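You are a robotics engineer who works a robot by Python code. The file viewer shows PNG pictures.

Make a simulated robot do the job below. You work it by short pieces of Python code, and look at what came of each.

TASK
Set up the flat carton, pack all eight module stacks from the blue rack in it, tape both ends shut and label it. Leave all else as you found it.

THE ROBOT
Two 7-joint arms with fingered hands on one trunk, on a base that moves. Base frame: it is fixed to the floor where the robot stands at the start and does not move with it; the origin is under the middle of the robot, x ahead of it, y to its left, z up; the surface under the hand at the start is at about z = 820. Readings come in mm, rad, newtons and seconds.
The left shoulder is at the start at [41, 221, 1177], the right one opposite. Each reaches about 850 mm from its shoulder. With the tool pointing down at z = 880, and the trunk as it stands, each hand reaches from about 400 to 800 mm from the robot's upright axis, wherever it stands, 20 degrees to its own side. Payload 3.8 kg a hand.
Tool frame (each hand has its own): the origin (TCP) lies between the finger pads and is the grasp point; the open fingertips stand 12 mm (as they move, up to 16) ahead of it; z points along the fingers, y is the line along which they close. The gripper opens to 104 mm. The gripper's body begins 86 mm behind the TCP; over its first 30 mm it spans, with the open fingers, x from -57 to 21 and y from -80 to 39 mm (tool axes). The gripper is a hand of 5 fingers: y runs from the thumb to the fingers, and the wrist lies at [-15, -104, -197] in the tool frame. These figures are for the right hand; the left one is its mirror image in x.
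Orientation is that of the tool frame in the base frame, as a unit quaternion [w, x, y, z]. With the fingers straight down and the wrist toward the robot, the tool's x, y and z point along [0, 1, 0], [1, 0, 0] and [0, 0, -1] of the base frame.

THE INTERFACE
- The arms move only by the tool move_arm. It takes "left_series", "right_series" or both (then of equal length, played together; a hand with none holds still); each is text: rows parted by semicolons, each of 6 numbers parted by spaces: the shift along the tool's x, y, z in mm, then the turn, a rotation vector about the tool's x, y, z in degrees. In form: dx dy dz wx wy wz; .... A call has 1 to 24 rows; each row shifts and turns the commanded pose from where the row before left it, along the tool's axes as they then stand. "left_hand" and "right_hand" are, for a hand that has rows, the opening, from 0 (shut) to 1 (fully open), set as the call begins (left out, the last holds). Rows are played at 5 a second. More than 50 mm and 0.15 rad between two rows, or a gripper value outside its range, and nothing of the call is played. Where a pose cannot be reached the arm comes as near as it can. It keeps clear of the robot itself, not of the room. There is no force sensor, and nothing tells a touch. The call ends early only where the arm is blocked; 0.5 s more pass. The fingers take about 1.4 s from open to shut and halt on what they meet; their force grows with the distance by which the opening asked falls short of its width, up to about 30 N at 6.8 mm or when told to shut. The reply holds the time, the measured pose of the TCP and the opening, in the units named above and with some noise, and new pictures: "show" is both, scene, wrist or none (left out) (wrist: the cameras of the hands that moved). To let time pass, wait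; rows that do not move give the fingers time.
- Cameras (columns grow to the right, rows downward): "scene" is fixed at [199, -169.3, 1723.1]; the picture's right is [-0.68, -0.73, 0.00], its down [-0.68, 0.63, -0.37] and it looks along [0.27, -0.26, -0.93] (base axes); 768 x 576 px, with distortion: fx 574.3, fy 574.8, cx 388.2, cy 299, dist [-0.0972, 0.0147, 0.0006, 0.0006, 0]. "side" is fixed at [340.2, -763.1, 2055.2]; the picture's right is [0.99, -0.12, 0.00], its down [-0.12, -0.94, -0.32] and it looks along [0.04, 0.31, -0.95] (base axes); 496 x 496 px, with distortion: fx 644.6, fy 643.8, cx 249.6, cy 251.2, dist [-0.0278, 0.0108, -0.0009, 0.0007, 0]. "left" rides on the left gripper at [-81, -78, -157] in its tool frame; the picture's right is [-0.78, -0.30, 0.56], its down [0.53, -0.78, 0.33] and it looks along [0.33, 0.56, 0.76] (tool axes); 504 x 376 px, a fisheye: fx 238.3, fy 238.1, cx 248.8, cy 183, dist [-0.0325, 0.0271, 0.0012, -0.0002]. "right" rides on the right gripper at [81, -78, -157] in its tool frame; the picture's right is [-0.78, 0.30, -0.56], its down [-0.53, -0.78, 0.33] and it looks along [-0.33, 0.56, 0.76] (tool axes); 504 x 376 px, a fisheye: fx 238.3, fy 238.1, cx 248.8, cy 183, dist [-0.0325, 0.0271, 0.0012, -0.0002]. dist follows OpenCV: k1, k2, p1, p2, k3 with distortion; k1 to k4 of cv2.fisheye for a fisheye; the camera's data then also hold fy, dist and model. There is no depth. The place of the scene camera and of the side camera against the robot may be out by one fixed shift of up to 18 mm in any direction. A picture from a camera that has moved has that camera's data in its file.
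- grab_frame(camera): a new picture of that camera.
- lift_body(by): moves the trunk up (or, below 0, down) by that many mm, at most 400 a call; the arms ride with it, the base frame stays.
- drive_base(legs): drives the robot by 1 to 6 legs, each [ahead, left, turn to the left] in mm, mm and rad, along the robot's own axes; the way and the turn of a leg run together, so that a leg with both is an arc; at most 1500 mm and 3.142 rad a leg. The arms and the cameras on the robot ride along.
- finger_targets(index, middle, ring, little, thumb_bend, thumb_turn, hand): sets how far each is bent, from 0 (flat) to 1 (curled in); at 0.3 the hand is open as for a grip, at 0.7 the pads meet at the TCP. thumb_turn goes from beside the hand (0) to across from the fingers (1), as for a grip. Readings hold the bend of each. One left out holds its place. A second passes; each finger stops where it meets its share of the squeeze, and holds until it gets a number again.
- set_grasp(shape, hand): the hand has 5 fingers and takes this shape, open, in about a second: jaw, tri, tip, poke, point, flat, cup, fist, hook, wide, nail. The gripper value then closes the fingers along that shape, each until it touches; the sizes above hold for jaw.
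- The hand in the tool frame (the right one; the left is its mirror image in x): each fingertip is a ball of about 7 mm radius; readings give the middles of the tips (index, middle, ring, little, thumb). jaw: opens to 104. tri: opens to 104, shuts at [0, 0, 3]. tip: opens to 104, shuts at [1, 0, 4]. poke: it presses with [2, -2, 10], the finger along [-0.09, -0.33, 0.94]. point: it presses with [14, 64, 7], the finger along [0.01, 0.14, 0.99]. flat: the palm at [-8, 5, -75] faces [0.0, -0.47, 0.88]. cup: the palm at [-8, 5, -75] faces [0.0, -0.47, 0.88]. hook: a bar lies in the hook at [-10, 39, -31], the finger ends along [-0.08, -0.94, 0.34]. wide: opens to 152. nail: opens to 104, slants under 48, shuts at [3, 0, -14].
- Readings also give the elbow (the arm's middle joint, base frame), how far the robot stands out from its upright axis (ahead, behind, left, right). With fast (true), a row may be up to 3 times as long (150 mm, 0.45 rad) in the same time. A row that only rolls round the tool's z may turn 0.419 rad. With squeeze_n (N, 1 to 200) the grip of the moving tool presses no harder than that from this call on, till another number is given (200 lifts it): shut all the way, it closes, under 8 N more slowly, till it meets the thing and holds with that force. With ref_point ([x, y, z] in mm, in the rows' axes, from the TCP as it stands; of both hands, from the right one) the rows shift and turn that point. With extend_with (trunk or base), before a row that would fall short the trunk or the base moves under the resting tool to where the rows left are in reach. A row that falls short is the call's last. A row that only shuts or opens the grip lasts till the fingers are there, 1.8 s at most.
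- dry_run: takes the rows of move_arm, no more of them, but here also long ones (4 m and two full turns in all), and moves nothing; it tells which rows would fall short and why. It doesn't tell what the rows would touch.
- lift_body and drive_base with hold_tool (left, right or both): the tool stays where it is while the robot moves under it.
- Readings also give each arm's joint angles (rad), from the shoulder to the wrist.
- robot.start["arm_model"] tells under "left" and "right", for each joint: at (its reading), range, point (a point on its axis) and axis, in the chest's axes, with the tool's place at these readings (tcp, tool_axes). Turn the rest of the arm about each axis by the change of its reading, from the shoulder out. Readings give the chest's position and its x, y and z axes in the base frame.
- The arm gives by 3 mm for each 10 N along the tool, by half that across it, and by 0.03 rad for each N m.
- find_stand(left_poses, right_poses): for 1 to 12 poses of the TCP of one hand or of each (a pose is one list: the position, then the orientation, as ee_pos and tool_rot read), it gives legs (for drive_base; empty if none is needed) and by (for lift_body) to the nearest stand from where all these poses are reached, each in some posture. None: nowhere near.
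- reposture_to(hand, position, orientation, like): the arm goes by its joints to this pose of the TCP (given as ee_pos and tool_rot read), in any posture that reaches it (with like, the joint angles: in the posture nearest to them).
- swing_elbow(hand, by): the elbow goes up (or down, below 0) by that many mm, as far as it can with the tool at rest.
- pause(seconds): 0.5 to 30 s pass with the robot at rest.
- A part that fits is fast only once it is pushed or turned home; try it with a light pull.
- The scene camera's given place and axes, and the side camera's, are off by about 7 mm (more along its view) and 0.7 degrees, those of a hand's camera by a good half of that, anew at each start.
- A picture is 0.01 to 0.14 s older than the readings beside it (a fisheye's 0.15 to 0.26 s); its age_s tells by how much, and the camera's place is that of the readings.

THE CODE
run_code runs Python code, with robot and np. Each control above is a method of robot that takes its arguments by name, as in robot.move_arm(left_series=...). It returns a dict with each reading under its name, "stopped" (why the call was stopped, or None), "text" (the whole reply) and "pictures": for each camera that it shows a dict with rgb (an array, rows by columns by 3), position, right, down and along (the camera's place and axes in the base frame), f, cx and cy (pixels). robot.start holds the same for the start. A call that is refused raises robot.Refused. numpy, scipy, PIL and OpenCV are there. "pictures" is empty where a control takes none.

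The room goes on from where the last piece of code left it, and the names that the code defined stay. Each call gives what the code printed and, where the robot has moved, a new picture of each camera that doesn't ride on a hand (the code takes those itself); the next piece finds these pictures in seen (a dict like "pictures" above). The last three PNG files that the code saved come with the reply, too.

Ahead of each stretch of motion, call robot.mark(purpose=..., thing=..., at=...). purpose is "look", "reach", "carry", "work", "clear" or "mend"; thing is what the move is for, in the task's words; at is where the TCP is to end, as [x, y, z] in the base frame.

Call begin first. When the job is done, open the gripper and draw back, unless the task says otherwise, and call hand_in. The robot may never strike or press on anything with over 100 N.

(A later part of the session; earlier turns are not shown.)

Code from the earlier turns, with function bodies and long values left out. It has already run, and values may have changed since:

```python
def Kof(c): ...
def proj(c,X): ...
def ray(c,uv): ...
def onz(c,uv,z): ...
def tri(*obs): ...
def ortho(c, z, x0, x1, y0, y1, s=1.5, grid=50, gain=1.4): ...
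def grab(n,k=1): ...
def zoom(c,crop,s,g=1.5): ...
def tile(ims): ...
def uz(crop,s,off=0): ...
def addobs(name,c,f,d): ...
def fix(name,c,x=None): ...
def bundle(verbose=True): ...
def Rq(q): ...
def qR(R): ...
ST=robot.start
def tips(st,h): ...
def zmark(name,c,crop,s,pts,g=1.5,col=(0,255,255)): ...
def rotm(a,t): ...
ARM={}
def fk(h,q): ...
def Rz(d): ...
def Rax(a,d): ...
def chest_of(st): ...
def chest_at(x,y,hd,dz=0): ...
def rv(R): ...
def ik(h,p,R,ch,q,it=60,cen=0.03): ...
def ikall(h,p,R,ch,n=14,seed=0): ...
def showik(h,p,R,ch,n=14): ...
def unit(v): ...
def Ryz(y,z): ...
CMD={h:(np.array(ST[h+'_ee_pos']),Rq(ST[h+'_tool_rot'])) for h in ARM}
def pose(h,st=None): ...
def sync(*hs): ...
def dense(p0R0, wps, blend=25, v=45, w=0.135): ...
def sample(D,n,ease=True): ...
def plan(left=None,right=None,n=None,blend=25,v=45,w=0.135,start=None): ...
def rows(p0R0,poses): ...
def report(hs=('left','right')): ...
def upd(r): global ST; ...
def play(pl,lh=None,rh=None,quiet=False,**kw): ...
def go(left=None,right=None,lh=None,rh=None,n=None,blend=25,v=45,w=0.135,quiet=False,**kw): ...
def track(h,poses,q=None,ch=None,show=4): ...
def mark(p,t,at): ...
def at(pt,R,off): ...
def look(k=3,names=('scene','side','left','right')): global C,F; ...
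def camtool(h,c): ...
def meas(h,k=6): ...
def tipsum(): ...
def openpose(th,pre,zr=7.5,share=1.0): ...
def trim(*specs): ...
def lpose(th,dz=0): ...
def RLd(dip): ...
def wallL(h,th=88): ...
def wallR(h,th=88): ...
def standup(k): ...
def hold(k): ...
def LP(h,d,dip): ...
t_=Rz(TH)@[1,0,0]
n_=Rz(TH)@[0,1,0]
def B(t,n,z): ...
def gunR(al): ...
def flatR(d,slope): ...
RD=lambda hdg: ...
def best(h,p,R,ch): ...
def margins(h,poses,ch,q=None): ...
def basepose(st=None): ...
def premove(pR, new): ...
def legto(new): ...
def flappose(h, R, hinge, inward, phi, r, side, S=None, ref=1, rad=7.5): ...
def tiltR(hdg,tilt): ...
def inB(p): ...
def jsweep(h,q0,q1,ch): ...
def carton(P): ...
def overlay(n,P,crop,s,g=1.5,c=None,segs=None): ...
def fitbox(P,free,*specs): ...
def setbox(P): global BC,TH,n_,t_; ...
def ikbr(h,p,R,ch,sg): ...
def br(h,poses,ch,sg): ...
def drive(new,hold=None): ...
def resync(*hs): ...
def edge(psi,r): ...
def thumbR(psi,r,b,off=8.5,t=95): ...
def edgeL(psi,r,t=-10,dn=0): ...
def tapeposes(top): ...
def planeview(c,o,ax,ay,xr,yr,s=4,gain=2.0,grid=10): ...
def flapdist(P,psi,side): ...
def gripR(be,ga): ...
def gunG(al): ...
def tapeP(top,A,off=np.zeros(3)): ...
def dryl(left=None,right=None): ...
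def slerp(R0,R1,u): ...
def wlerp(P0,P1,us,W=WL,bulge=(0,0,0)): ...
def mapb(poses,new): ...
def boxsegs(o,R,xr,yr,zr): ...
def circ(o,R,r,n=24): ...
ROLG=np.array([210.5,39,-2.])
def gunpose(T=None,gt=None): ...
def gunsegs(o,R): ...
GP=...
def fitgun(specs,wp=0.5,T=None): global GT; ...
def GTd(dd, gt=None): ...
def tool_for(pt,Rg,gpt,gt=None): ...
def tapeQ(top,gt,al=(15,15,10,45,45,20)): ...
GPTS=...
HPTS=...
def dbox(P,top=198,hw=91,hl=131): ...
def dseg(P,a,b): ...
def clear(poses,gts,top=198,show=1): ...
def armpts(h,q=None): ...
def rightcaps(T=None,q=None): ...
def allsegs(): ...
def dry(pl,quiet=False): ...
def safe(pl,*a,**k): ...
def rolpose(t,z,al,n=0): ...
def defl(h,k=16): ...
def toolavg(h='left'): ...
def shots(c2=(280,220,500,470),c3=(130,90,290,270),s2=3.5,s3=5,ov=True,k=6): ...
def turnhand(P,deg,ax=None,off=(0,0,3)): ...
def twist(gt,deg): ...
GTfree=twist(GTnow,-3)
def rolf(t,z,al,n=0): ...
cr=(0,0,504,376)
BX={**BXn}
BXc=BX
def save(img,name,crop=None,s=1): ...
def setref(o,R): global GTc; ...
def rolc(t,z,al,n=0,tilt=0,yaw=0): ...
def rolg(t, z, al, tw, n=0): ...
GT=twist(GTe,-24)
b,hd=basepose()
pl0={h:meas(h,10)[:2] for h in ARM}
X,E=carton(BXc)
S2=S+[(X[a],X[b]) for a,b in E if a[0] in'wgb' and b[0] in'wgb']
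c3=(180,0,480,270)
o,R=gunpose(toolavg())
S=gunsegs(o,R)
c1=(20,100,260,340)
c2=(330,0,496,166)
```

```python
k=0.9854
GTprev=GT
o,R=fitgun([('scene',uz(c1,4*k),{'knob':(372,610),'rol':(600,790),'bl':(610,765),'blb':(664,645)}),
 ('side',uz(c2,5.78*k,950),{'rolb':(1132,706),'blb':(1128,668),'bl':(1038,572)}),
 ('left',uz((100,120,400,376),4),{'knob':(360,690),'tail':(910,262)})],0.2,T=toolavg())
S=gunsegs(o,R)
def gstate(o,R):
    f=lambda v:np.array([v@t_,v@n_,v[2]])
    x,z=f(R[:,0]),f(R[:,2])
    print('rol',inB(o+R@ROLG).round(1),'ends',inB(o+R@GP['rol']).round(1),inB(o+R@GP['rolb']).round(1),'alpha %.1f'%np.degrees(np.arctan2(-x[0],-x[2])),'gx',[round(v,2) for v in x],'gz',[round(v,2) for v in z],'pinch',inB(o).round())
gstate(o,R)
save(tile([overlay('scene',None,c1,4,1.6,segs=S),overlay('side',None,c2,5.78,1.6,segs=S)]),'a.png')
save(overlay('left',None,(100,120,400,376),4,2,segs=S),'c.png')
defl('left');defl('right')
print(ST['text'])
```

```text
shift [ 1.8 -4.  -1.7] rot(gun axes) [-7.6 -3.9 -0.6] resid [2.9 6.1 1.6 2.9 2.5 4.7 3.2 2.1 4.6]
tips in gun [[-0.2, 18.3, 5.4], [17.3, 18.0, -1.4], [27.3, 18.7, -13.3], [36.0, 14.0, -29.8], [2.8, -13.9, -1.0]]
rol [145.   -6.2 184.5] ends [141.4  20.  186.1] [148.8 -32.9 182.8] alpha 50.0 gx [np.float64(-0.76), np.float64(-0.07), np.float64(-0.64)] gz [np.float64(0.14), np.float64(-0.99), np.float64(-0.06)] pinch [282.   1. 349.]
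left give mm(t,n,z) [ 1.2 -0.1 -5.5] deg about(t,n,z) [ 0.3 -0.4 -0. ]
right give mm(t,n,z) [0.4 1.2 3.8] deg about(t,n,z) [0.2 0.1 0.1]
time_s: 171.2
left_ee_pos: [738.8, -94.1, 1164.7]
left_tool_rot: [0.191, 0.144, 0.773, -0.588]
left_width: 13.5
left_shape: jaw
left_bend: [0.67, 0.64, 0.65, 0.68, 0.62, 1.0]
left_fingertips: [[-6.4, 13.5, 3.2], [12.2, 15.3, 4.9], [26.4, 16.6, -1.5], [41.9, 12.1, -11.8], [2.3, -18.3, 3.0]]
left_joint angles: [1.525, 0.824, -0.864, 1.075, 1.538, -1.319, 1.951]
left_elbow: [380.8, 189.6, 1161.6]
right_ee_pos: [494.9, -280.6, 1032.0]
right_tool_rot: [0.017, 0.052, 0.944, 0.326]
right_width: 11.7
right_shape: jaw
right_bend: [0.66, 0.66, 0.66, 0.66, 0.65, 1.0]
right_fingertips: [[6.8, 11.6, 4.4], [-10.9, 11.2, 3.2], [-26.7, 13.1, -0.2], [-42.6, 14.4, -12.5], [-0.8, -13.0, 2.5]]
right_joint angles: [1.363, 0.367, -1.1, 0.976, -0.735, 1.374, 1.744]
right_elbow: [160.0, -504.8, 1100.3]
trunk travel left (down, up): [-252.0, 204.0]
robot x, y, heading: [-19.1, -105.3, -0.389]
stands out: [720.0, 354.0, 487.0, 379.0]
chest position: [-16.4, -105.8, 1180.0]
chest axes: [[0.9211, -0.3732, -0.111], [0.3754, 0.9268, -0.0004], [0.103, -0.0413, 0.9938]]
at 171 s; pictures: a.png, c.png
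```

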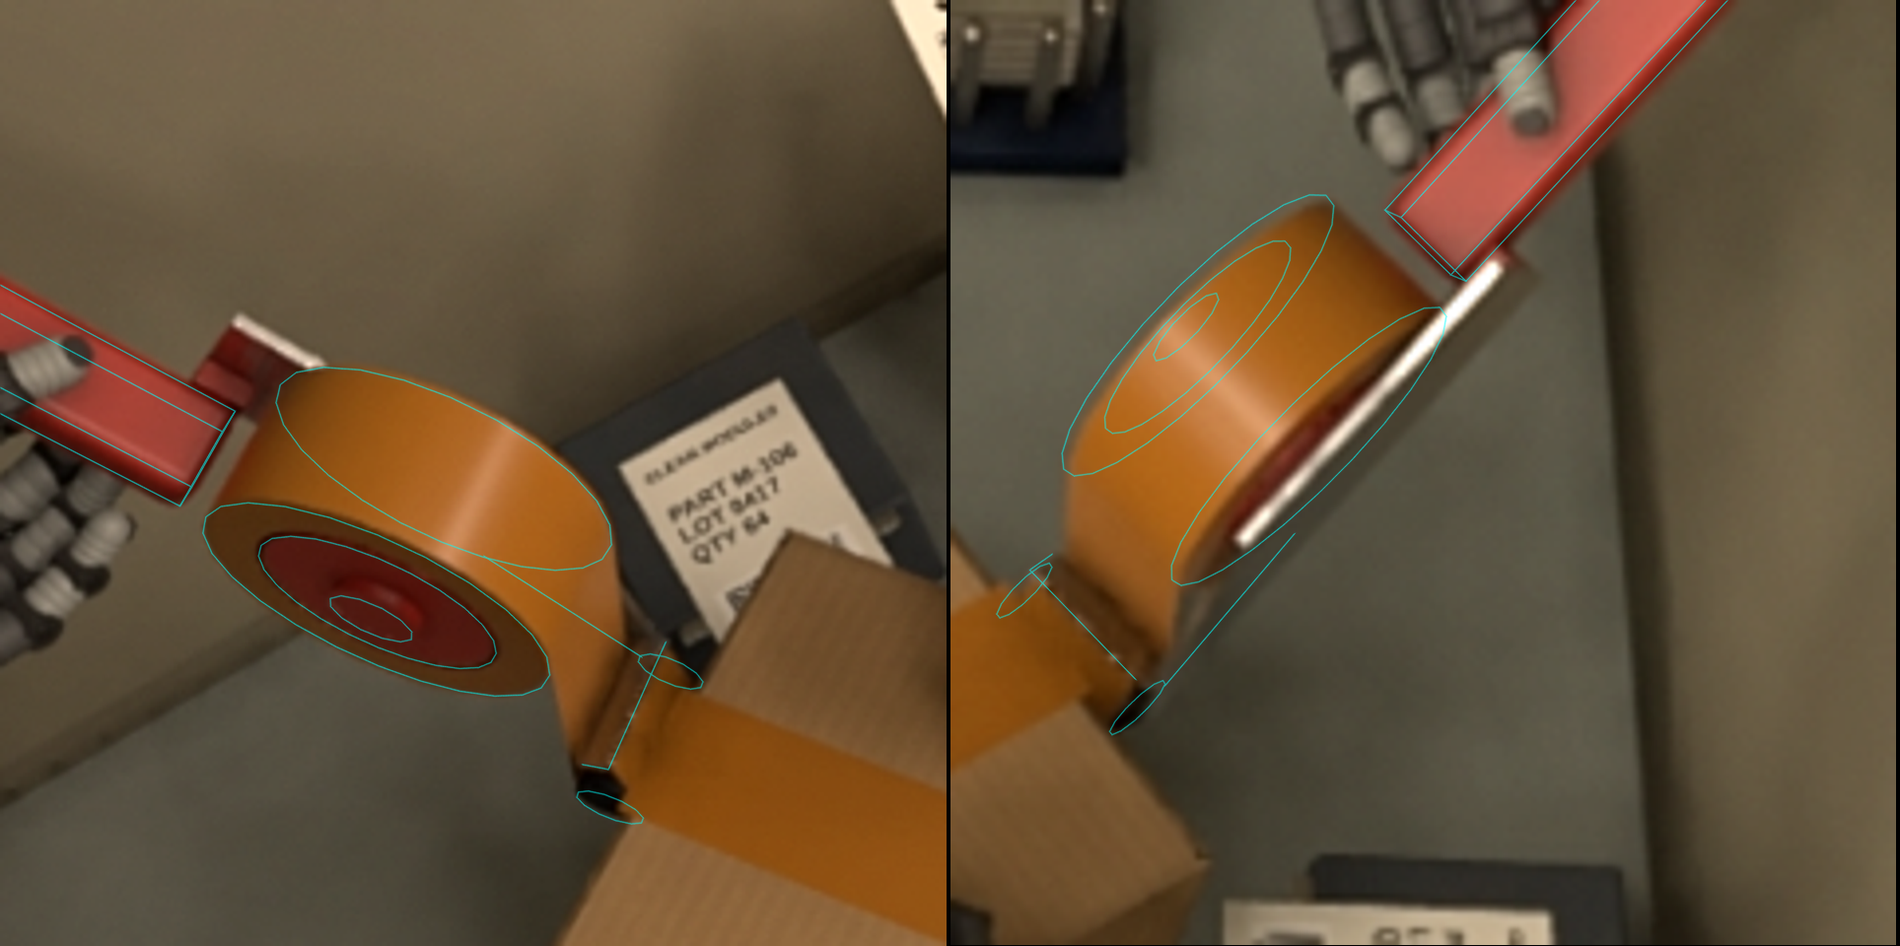

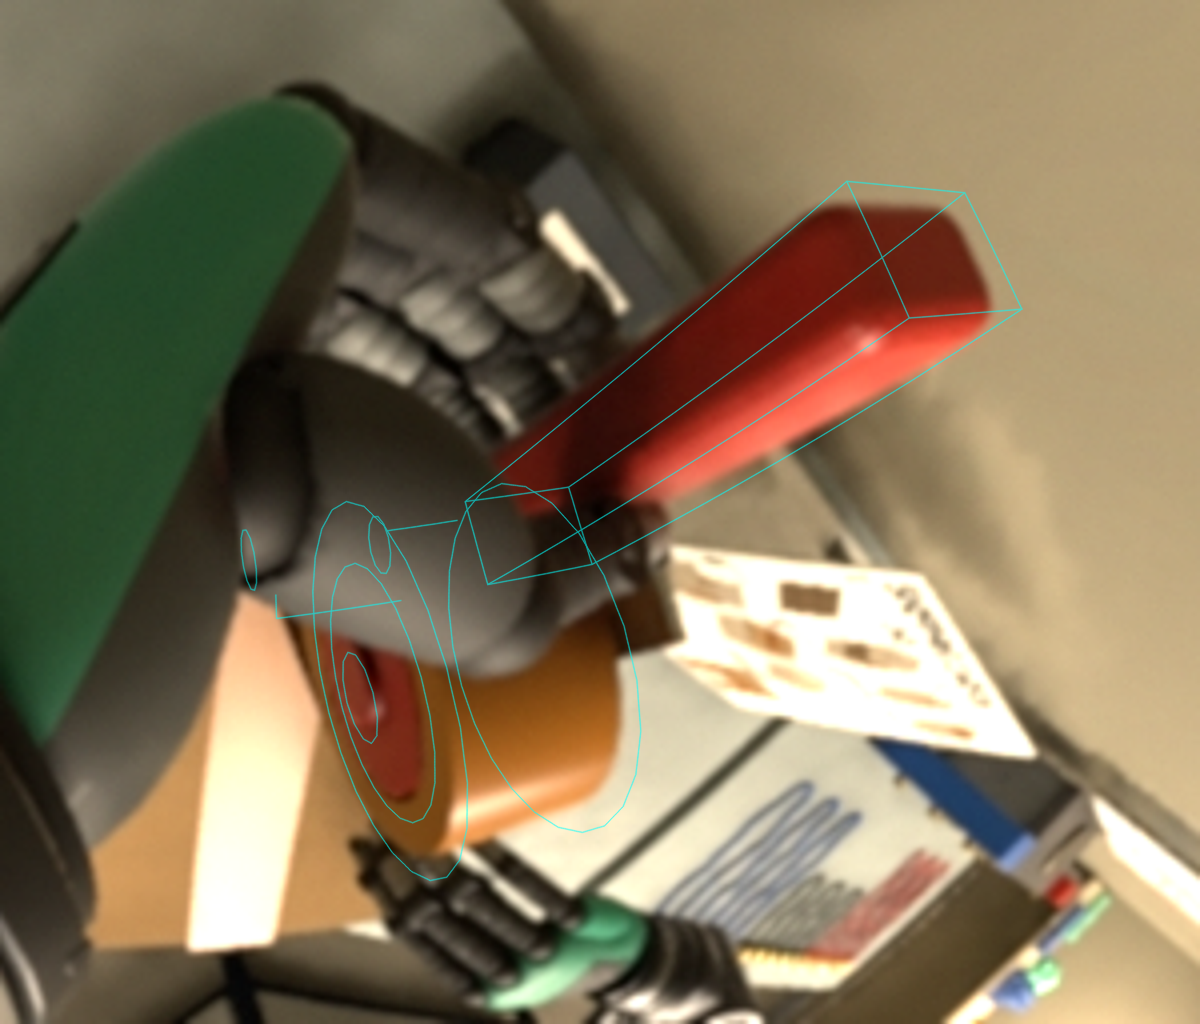

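```python
setref(o,R)
def walld(P): 
    a=np.array([881,-39.]);d=np.array([913-851,109+191.]);d/=np.linalg.norm(d);nn=np.array([d[1],-d[0]]);return -((np.atleast_2d(P)[:,:2]-a)@nn).max()
P1=turnhand(rolc(142.5,186,67,0,0,2),3)
pl=plan(left=[P1],v=18,w=0.05)
for P in pl['left'][::2]+[P1]:
    oo,RR=gunpose(P,GT);print(inB(oo+RR@ROLG).round(1),'wall gun %.0f hand %.0f'%(walld(oo+GPTS@RR.T),walld(P[0]+HPTS@P[1].T)))
print(dry(pl), dry(plan(left=[P1,turnhand(rolc(142.5,140,67,0,0,2),10)])))
```

```text
[141.7  -6.7 191.3] wall gun 78 hand 95
[138.7  -5.7 193. ] wall gun 67 hand 89
[136.8  -4.1 195.7] wall gun 56 hand 82
[136.2  -1.9 199.3] wall gun 46 hand 76
[136.6  -0.  202.4] wall gun 38 hand 68
[136.6  -0.  202.4] wall gun 38 hand 68
dry n=9: left hand would fall short: row 8 (row 8: the arm is stretched; short by 7.0 mm and 0.035 rad; the last pose is in reach with the trunk moved by -100.0 mm; with extend_with the robot looks for a place from which the rows are in reach)
dry n=5: left hand would fall short: row 4, 5 (row 4: the arm is stretched; short by 34.0 mm and 0.122 rad; the last pose is in reach with the trunk moved by -100.0 mm; with extend_with the robot looks for a place from which the rows are in reach)
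False False
at 171 s; pictures: scene, side
```

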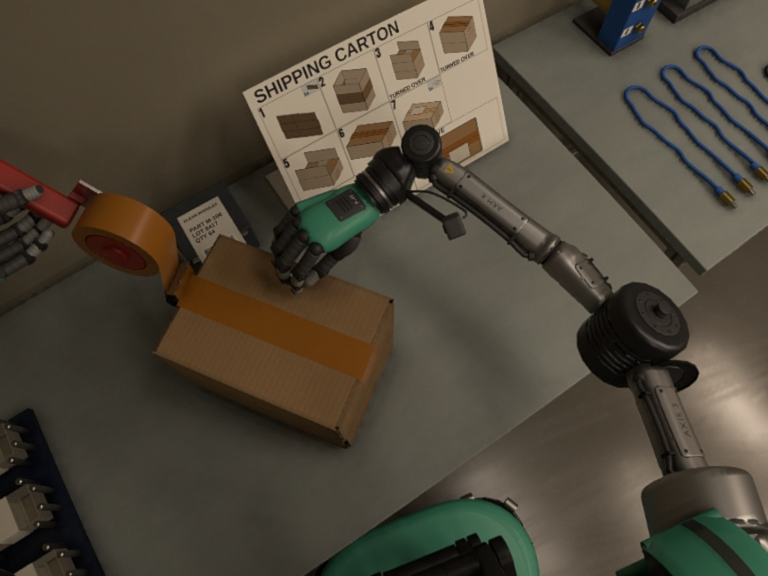

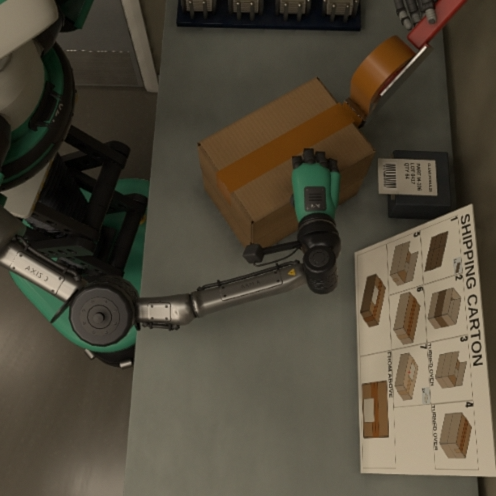

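```python
P1=turnhand(rolc(142.5,180,67,0,0,3),3);P2=turnhand(rolc(142.5,140,67,0,0,3),10);P3=turnhand(rolc(142.5,140,72,0,0,3),10)
b0,h0=basepose();print(b0,h0)
for new in[(-19,-105,-30),(-19,-105,-34),(-19,-105,-38),(-15,-80,-34)]:
    print(new)
    L_=mapb([CMD['left'],P1,P2,P3],new);R_=mapb([CMD['right']]*4,new)
    r=robot.dry_run(left_series=rows(CMD['left'],L_),right_series=rows(CMD['right'],R_));print('\n'.join(l for l in r['text'].split('\n') if 'fingertips at the last' not in l)[:600])
```

```text
[ -19.1 -105.3    0. ] -22.288058230589023
(-19, -105, -30)
left hand would fall short: row 4 (row 4: the arm is stretched; short by 14.0 mm and 0.07 rad; the last pose is in reach with the trunk moved by -50.0 mm; with extend_with the robot looks for a place from which the rows are in reach)
(-19, -105, -34)
every row is in reach
(-19, -105, -38)
right hand would fall short: row 1, 2, 3, 4 (row 1: the arm is stretched; short by 26.0 mm and 0.052 rad; the last pose is in reach with the trunk moved by -50.0 mm; with extend_with the robot looks for a place from which the rows are in reach)
(-15, -80, -34)
every row is in reach
at 171 s; pictures: scene, side
```

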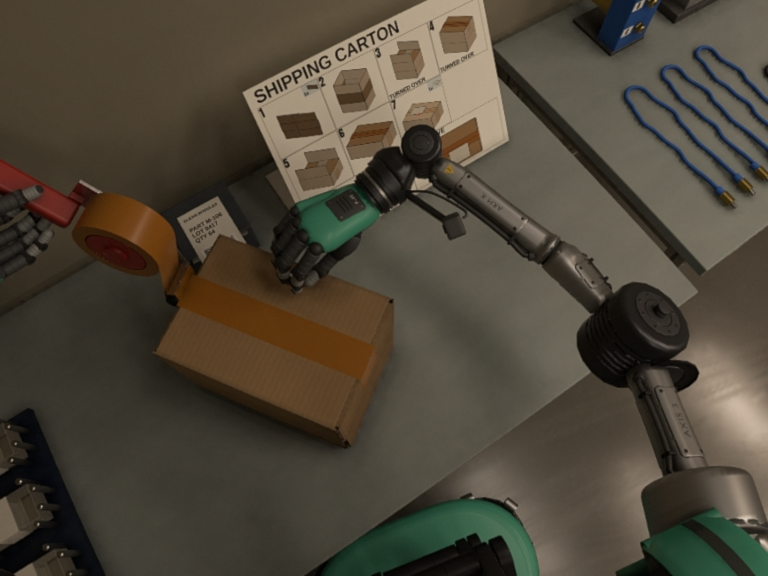

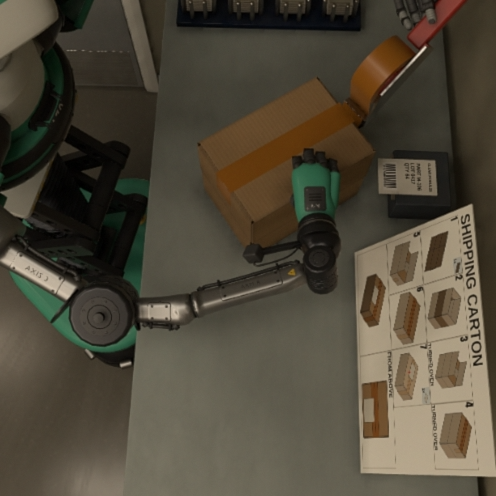

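```python
mark('work','tape on the far end wall',P2[0])
drive((-19,-105,-32),hold='both')
pl=plan(left=[P1],v=20,w=0.055)
safe(pl)
go(left=[CMD['left']],quiet=True)
look(3)
defl('left');defl('right')
c1=(0,130,260,390);c2=(320,0,496,176)
S=gunsegs(*gunpose(toolavg()))
save(tile([zoom(C['scene'],c1,3.6,1.8),zoom(C['side'],c2,5.3,1.8)]),'b.png')
save(tile([overlay('scene',None,c1,3.6,1.6,segs=S),overlay('side',None,c2,5.3,1.6,segs=S)]),'a.png')
save(overlay('left',None,(100,120,400,376),3,2,segs=S),'c.png')
```

```text
base [-18.4, -103.6, -0.552] [-17.1, -105.3, 1179.8]
left tcp [ 739.9  -92.  1164.7] err [ 1.2  3.2 -4.5] rot [ 0.3 -0.1  0.2] w 14.8 q [1.38, 1.13, -0.76, 1.27, 1.6, -1.31, 2.02]
right tcp [ 496.2 -281.8 1034.2] err [ 1.  -0.6  4.5] rot [ 0.   0.4 -0.2] w 9.4 q [1.47, -0.01, -1.14, 0.54, -0.74, 1.53, 1.62]
left tcp [ 771.9  -69.  1114.3] err [ 0.6  3.7 -3.6] rot [ 0.5 -0.1  0.4] w 14.8 q [1.41, 0.94, -0.7, 0.71, 1.79, -1.48, 1.74]
left give mm(t,n,z) [ 2.   3.8 -3.9] deg about(t,n,z) [ 0.4 -0.4  0.3]
right give mm(t,n,z) [1.5 1.1 4.6] deg about(t,n,z) [ 0.2  0.3 -0.1]
at 176 s; pictures: scene, side, b.png, a.png, c.png
```

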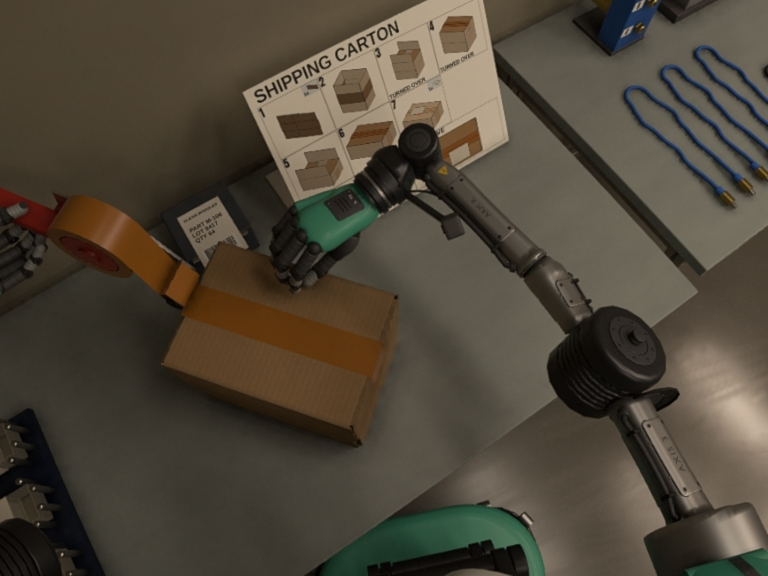

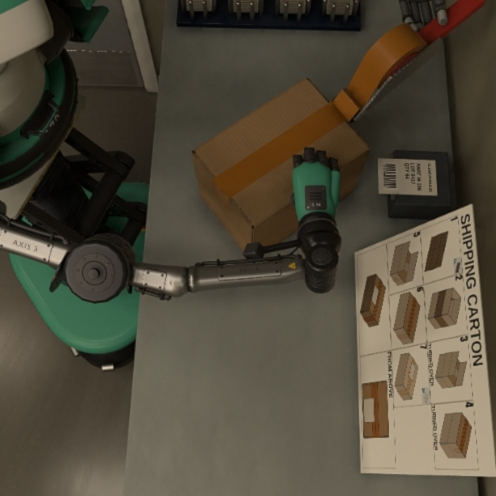

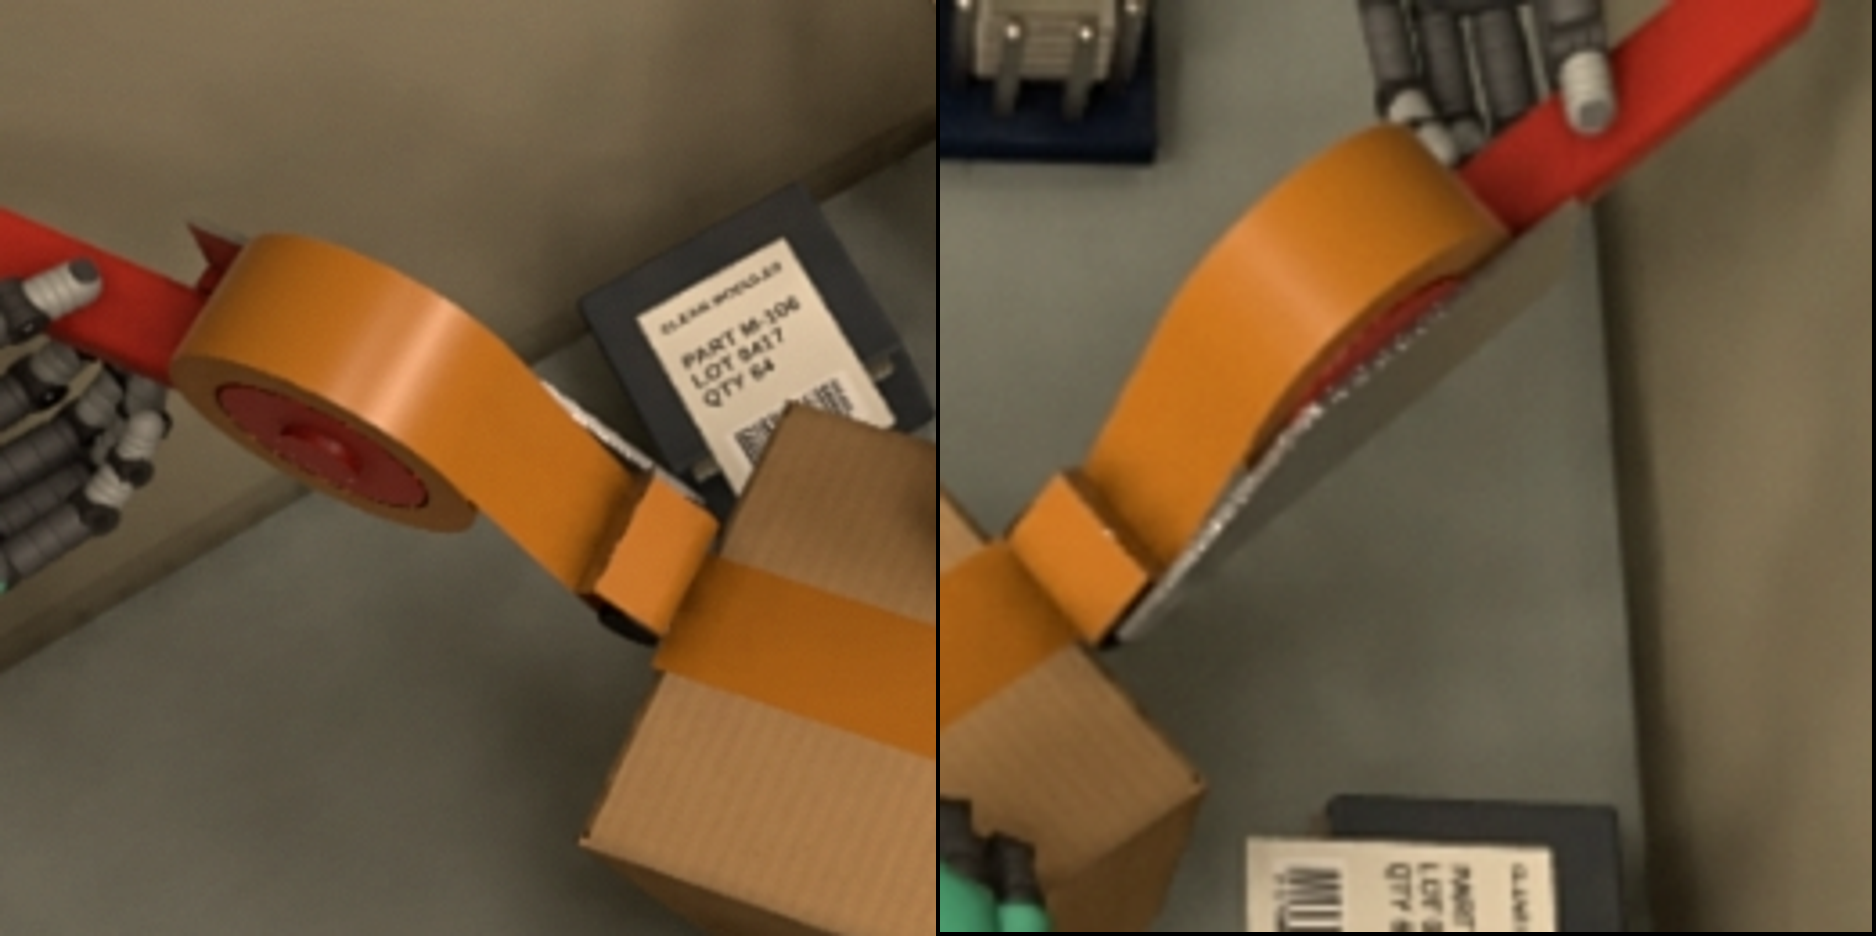

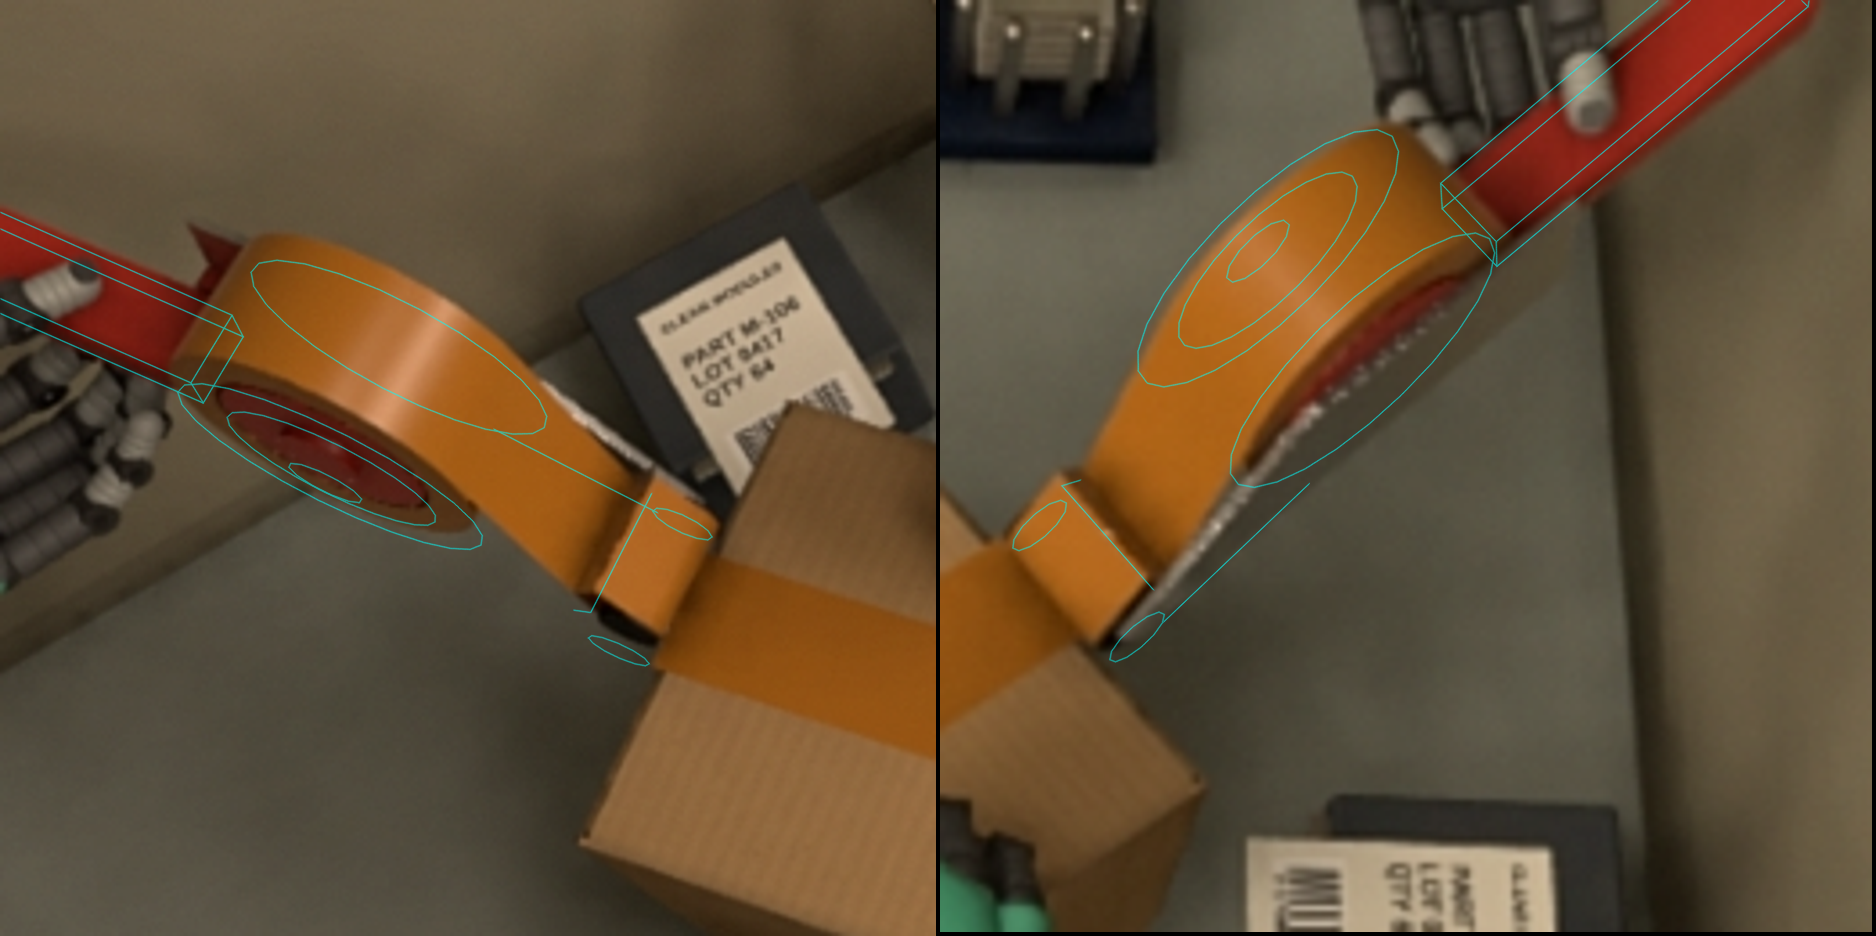

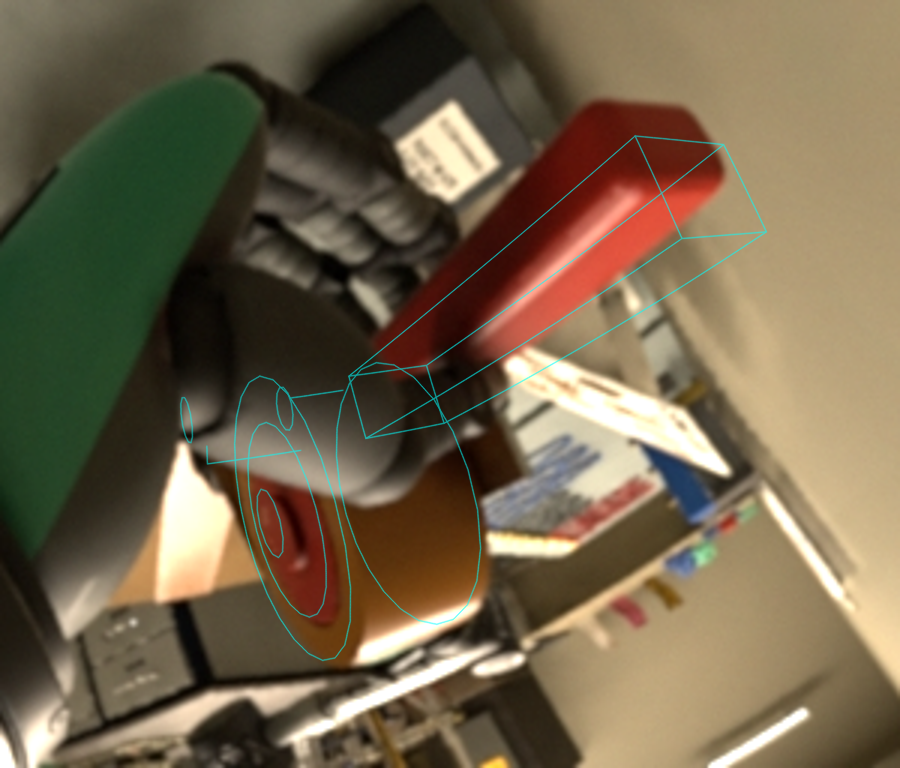

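```python
c3=(140,220,420,460);c4=(180,60,390,270)
save(zoom(C['scene'],c3,5,1.7),'a.png');save(zoom(C['side'],c4,6,1.7),'b.png');save(zoom(C['right'],cr,3,1.7),'c.png')
print(BX)
```

```text
{'x': np.float64(483.1550040694165), 'y': np.float64(-215.3385032885061), 'h': np.float64(24.884198260347514), 'sk': np.float64(0.09519562061011617), 'zb': np.float64(92.12717949487177), 'n': 90, 'f': 90, 'l': 90, 'r': 90, 'W': np.float64(183.6706220685613), 'L': np.float64(262.8396326314197)}
at 176 s; pictures: a.png, b.png, c.png
```

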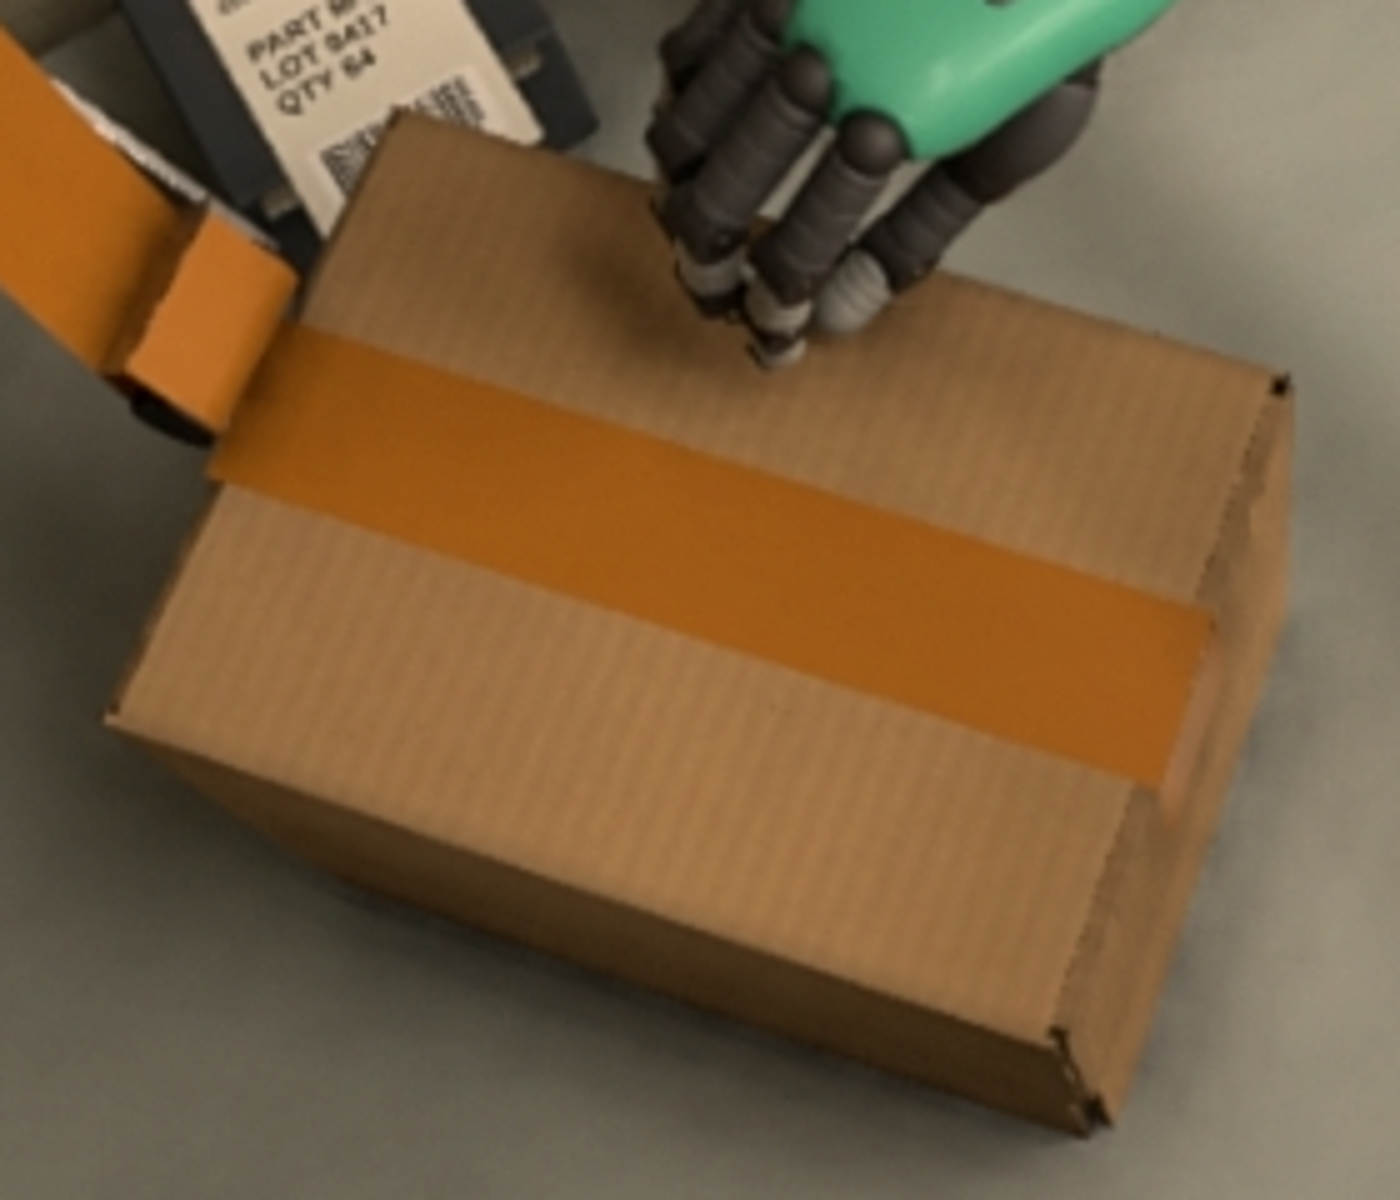

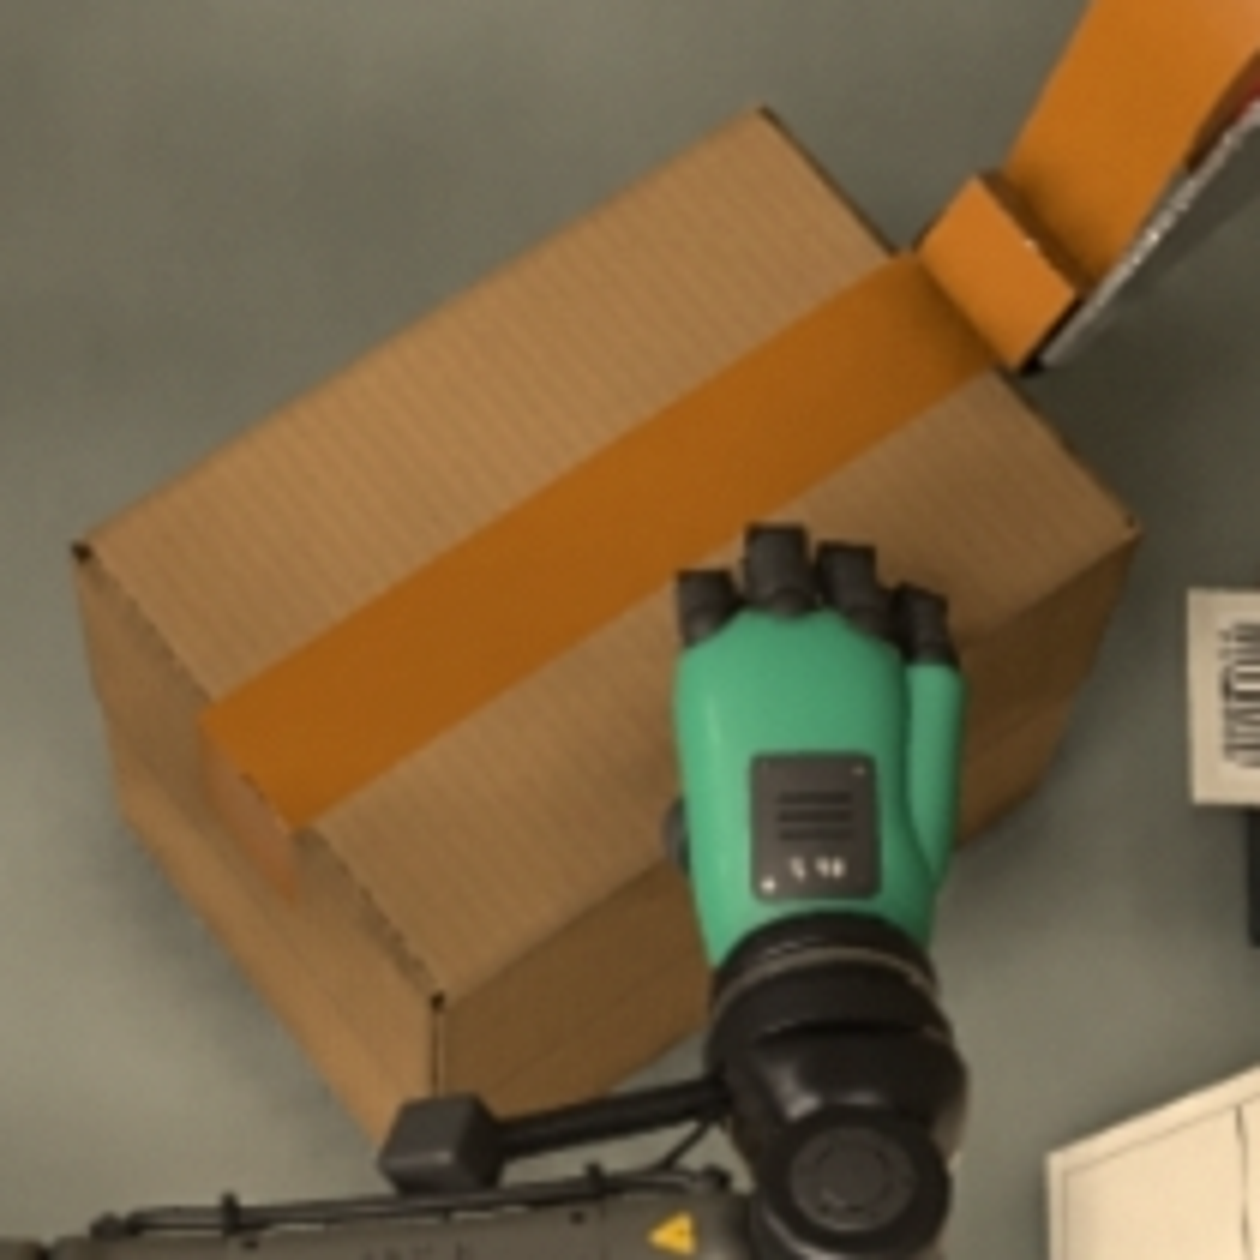

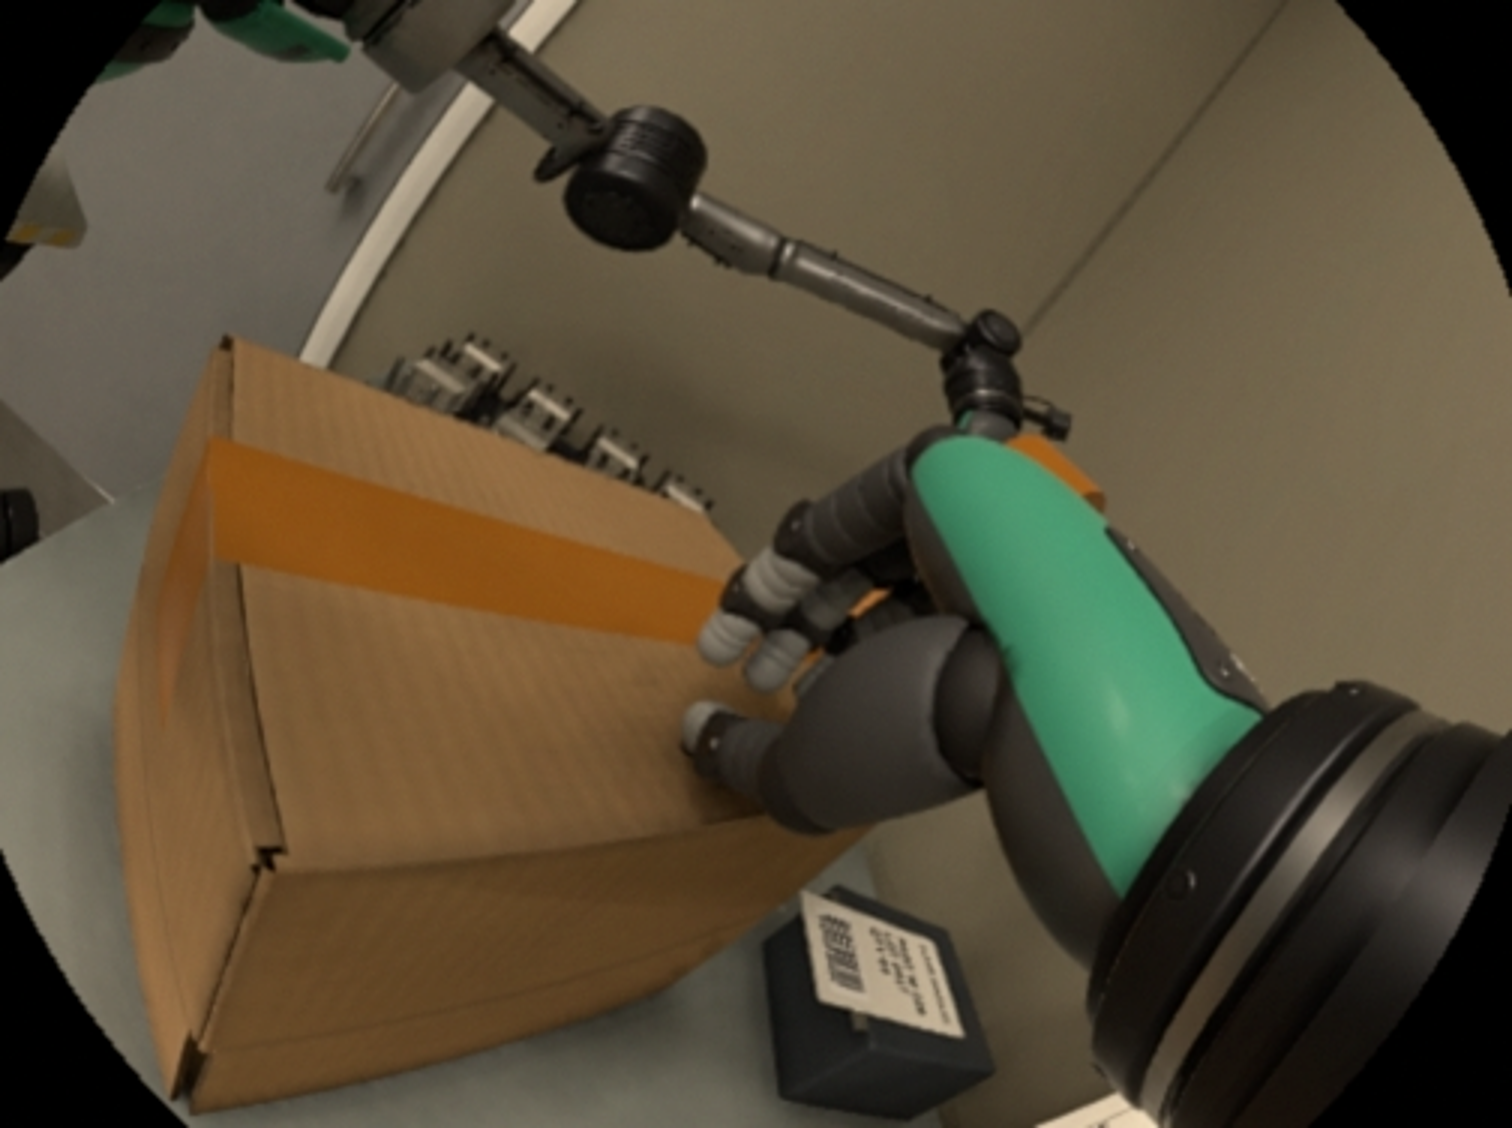

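```python
BXold=dict(BX)
BX=fitbox(BX,['x','y','h','sk'],('scene',uz(c3,5),{'wfr':(397,108),'wfl':(104,720),'wnr':(1290,378),'wnl':(1058,1042),'gnl':(1100,1128)}),
 ('side',uz(c4,6),{'wfl':(764,102),'wfr':(1143,524),'wnl':(74,548),'wnr':(436,1006)}),
 ('right',uz(cr,3),{'wnr':(266,866),'wnl':(222,338),'gnr':(182,1108)}))
setbox(BX)
o,R=fitgun([('scene',uz(c1,3.6),{'knob':(318,455),'rol':(628,622),'bl':(594,592),'blb':(655,476)}),
 ('side',uz(c2,5.3,940),{'rolb':(1118,632),'blb':(1152,578),'bl':(1062,474),'tail':(1755,-15)}),
 ('left',uz((100,120,400,376),3),{'knob':(292,548),'tail':(665,147)})],0.2,T=toolavg())
gstate(o,R);S=gunsegs(o,R)
X,E=carton(BX);S2=S+[(X[a],X[b]) for a,b in E]
c5=(0,150,420,460)
save(overlay('scene',None,c5,4,1.6,segs=S2),'a.png');save(overlay('side',None,(180,0,496,270),5,1.6,segs=S2),'b.png')
print('thumb',inB(tips(ST,'right')[4]))
print('tool in gun',np.degrees(rv(GT[1].T@GTfree[1])))
```

```text
{'x': 472.9, 'y': -219.2, 'h': 28.8, 'sk': -0.1, 'zb': 92.1, 'n': 90.0, 'f': 90.0, 'l': 90.0, 'r': 90.0, 'W': 183.7, 'L': 262.8}
resid mm {'wfr@0': 1.7, 'wfl@1': 0.7, 'wnr@2': 0.7, 'wnl@3': 0.5, 'gnl@4': 5.4, 'wfl@5': 1.0, 'wfr@6': 2.0, 'wnl@7': 0.1, 'wnr@8': 1.1, 'wnr@9': 1.9, 'wnl@10': 2.8, 'gnr@11': 2.5}
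shift [ 1.8  2.8 -0.8] rot(gun axes) [-5.8 -1.2 -6.8] resid [1.3 4.5 1.6 1.6 1.8 0.8 3.1 4.7 1.9 2.4]
tips in gun [[-2.9, 16.1, 11.0], [11.2, 17.5, 3.3], [23.2, 19.5, -10.6], [31.8, 18.5, -26.3], [0.2, -13.7, 1.7]]
rol [137.8  -8.5 210.5] ends [136.8  17.8 213.1] [138.9 -35.4 207.9] alpha 76.7 gx [np.float64(-0.97), np.float64(-0.02), np.float64(-0.23)] gz [np.float64(0.04), np.float64(-0.99), np.float64(-0.1)] pinch [334. -11. 297.]
thumb [-15.1 -71.7 203.4]
tool in gun [ 7.1 14.1 -8.5]
at 176 s; pictures: a.png, b.png
```

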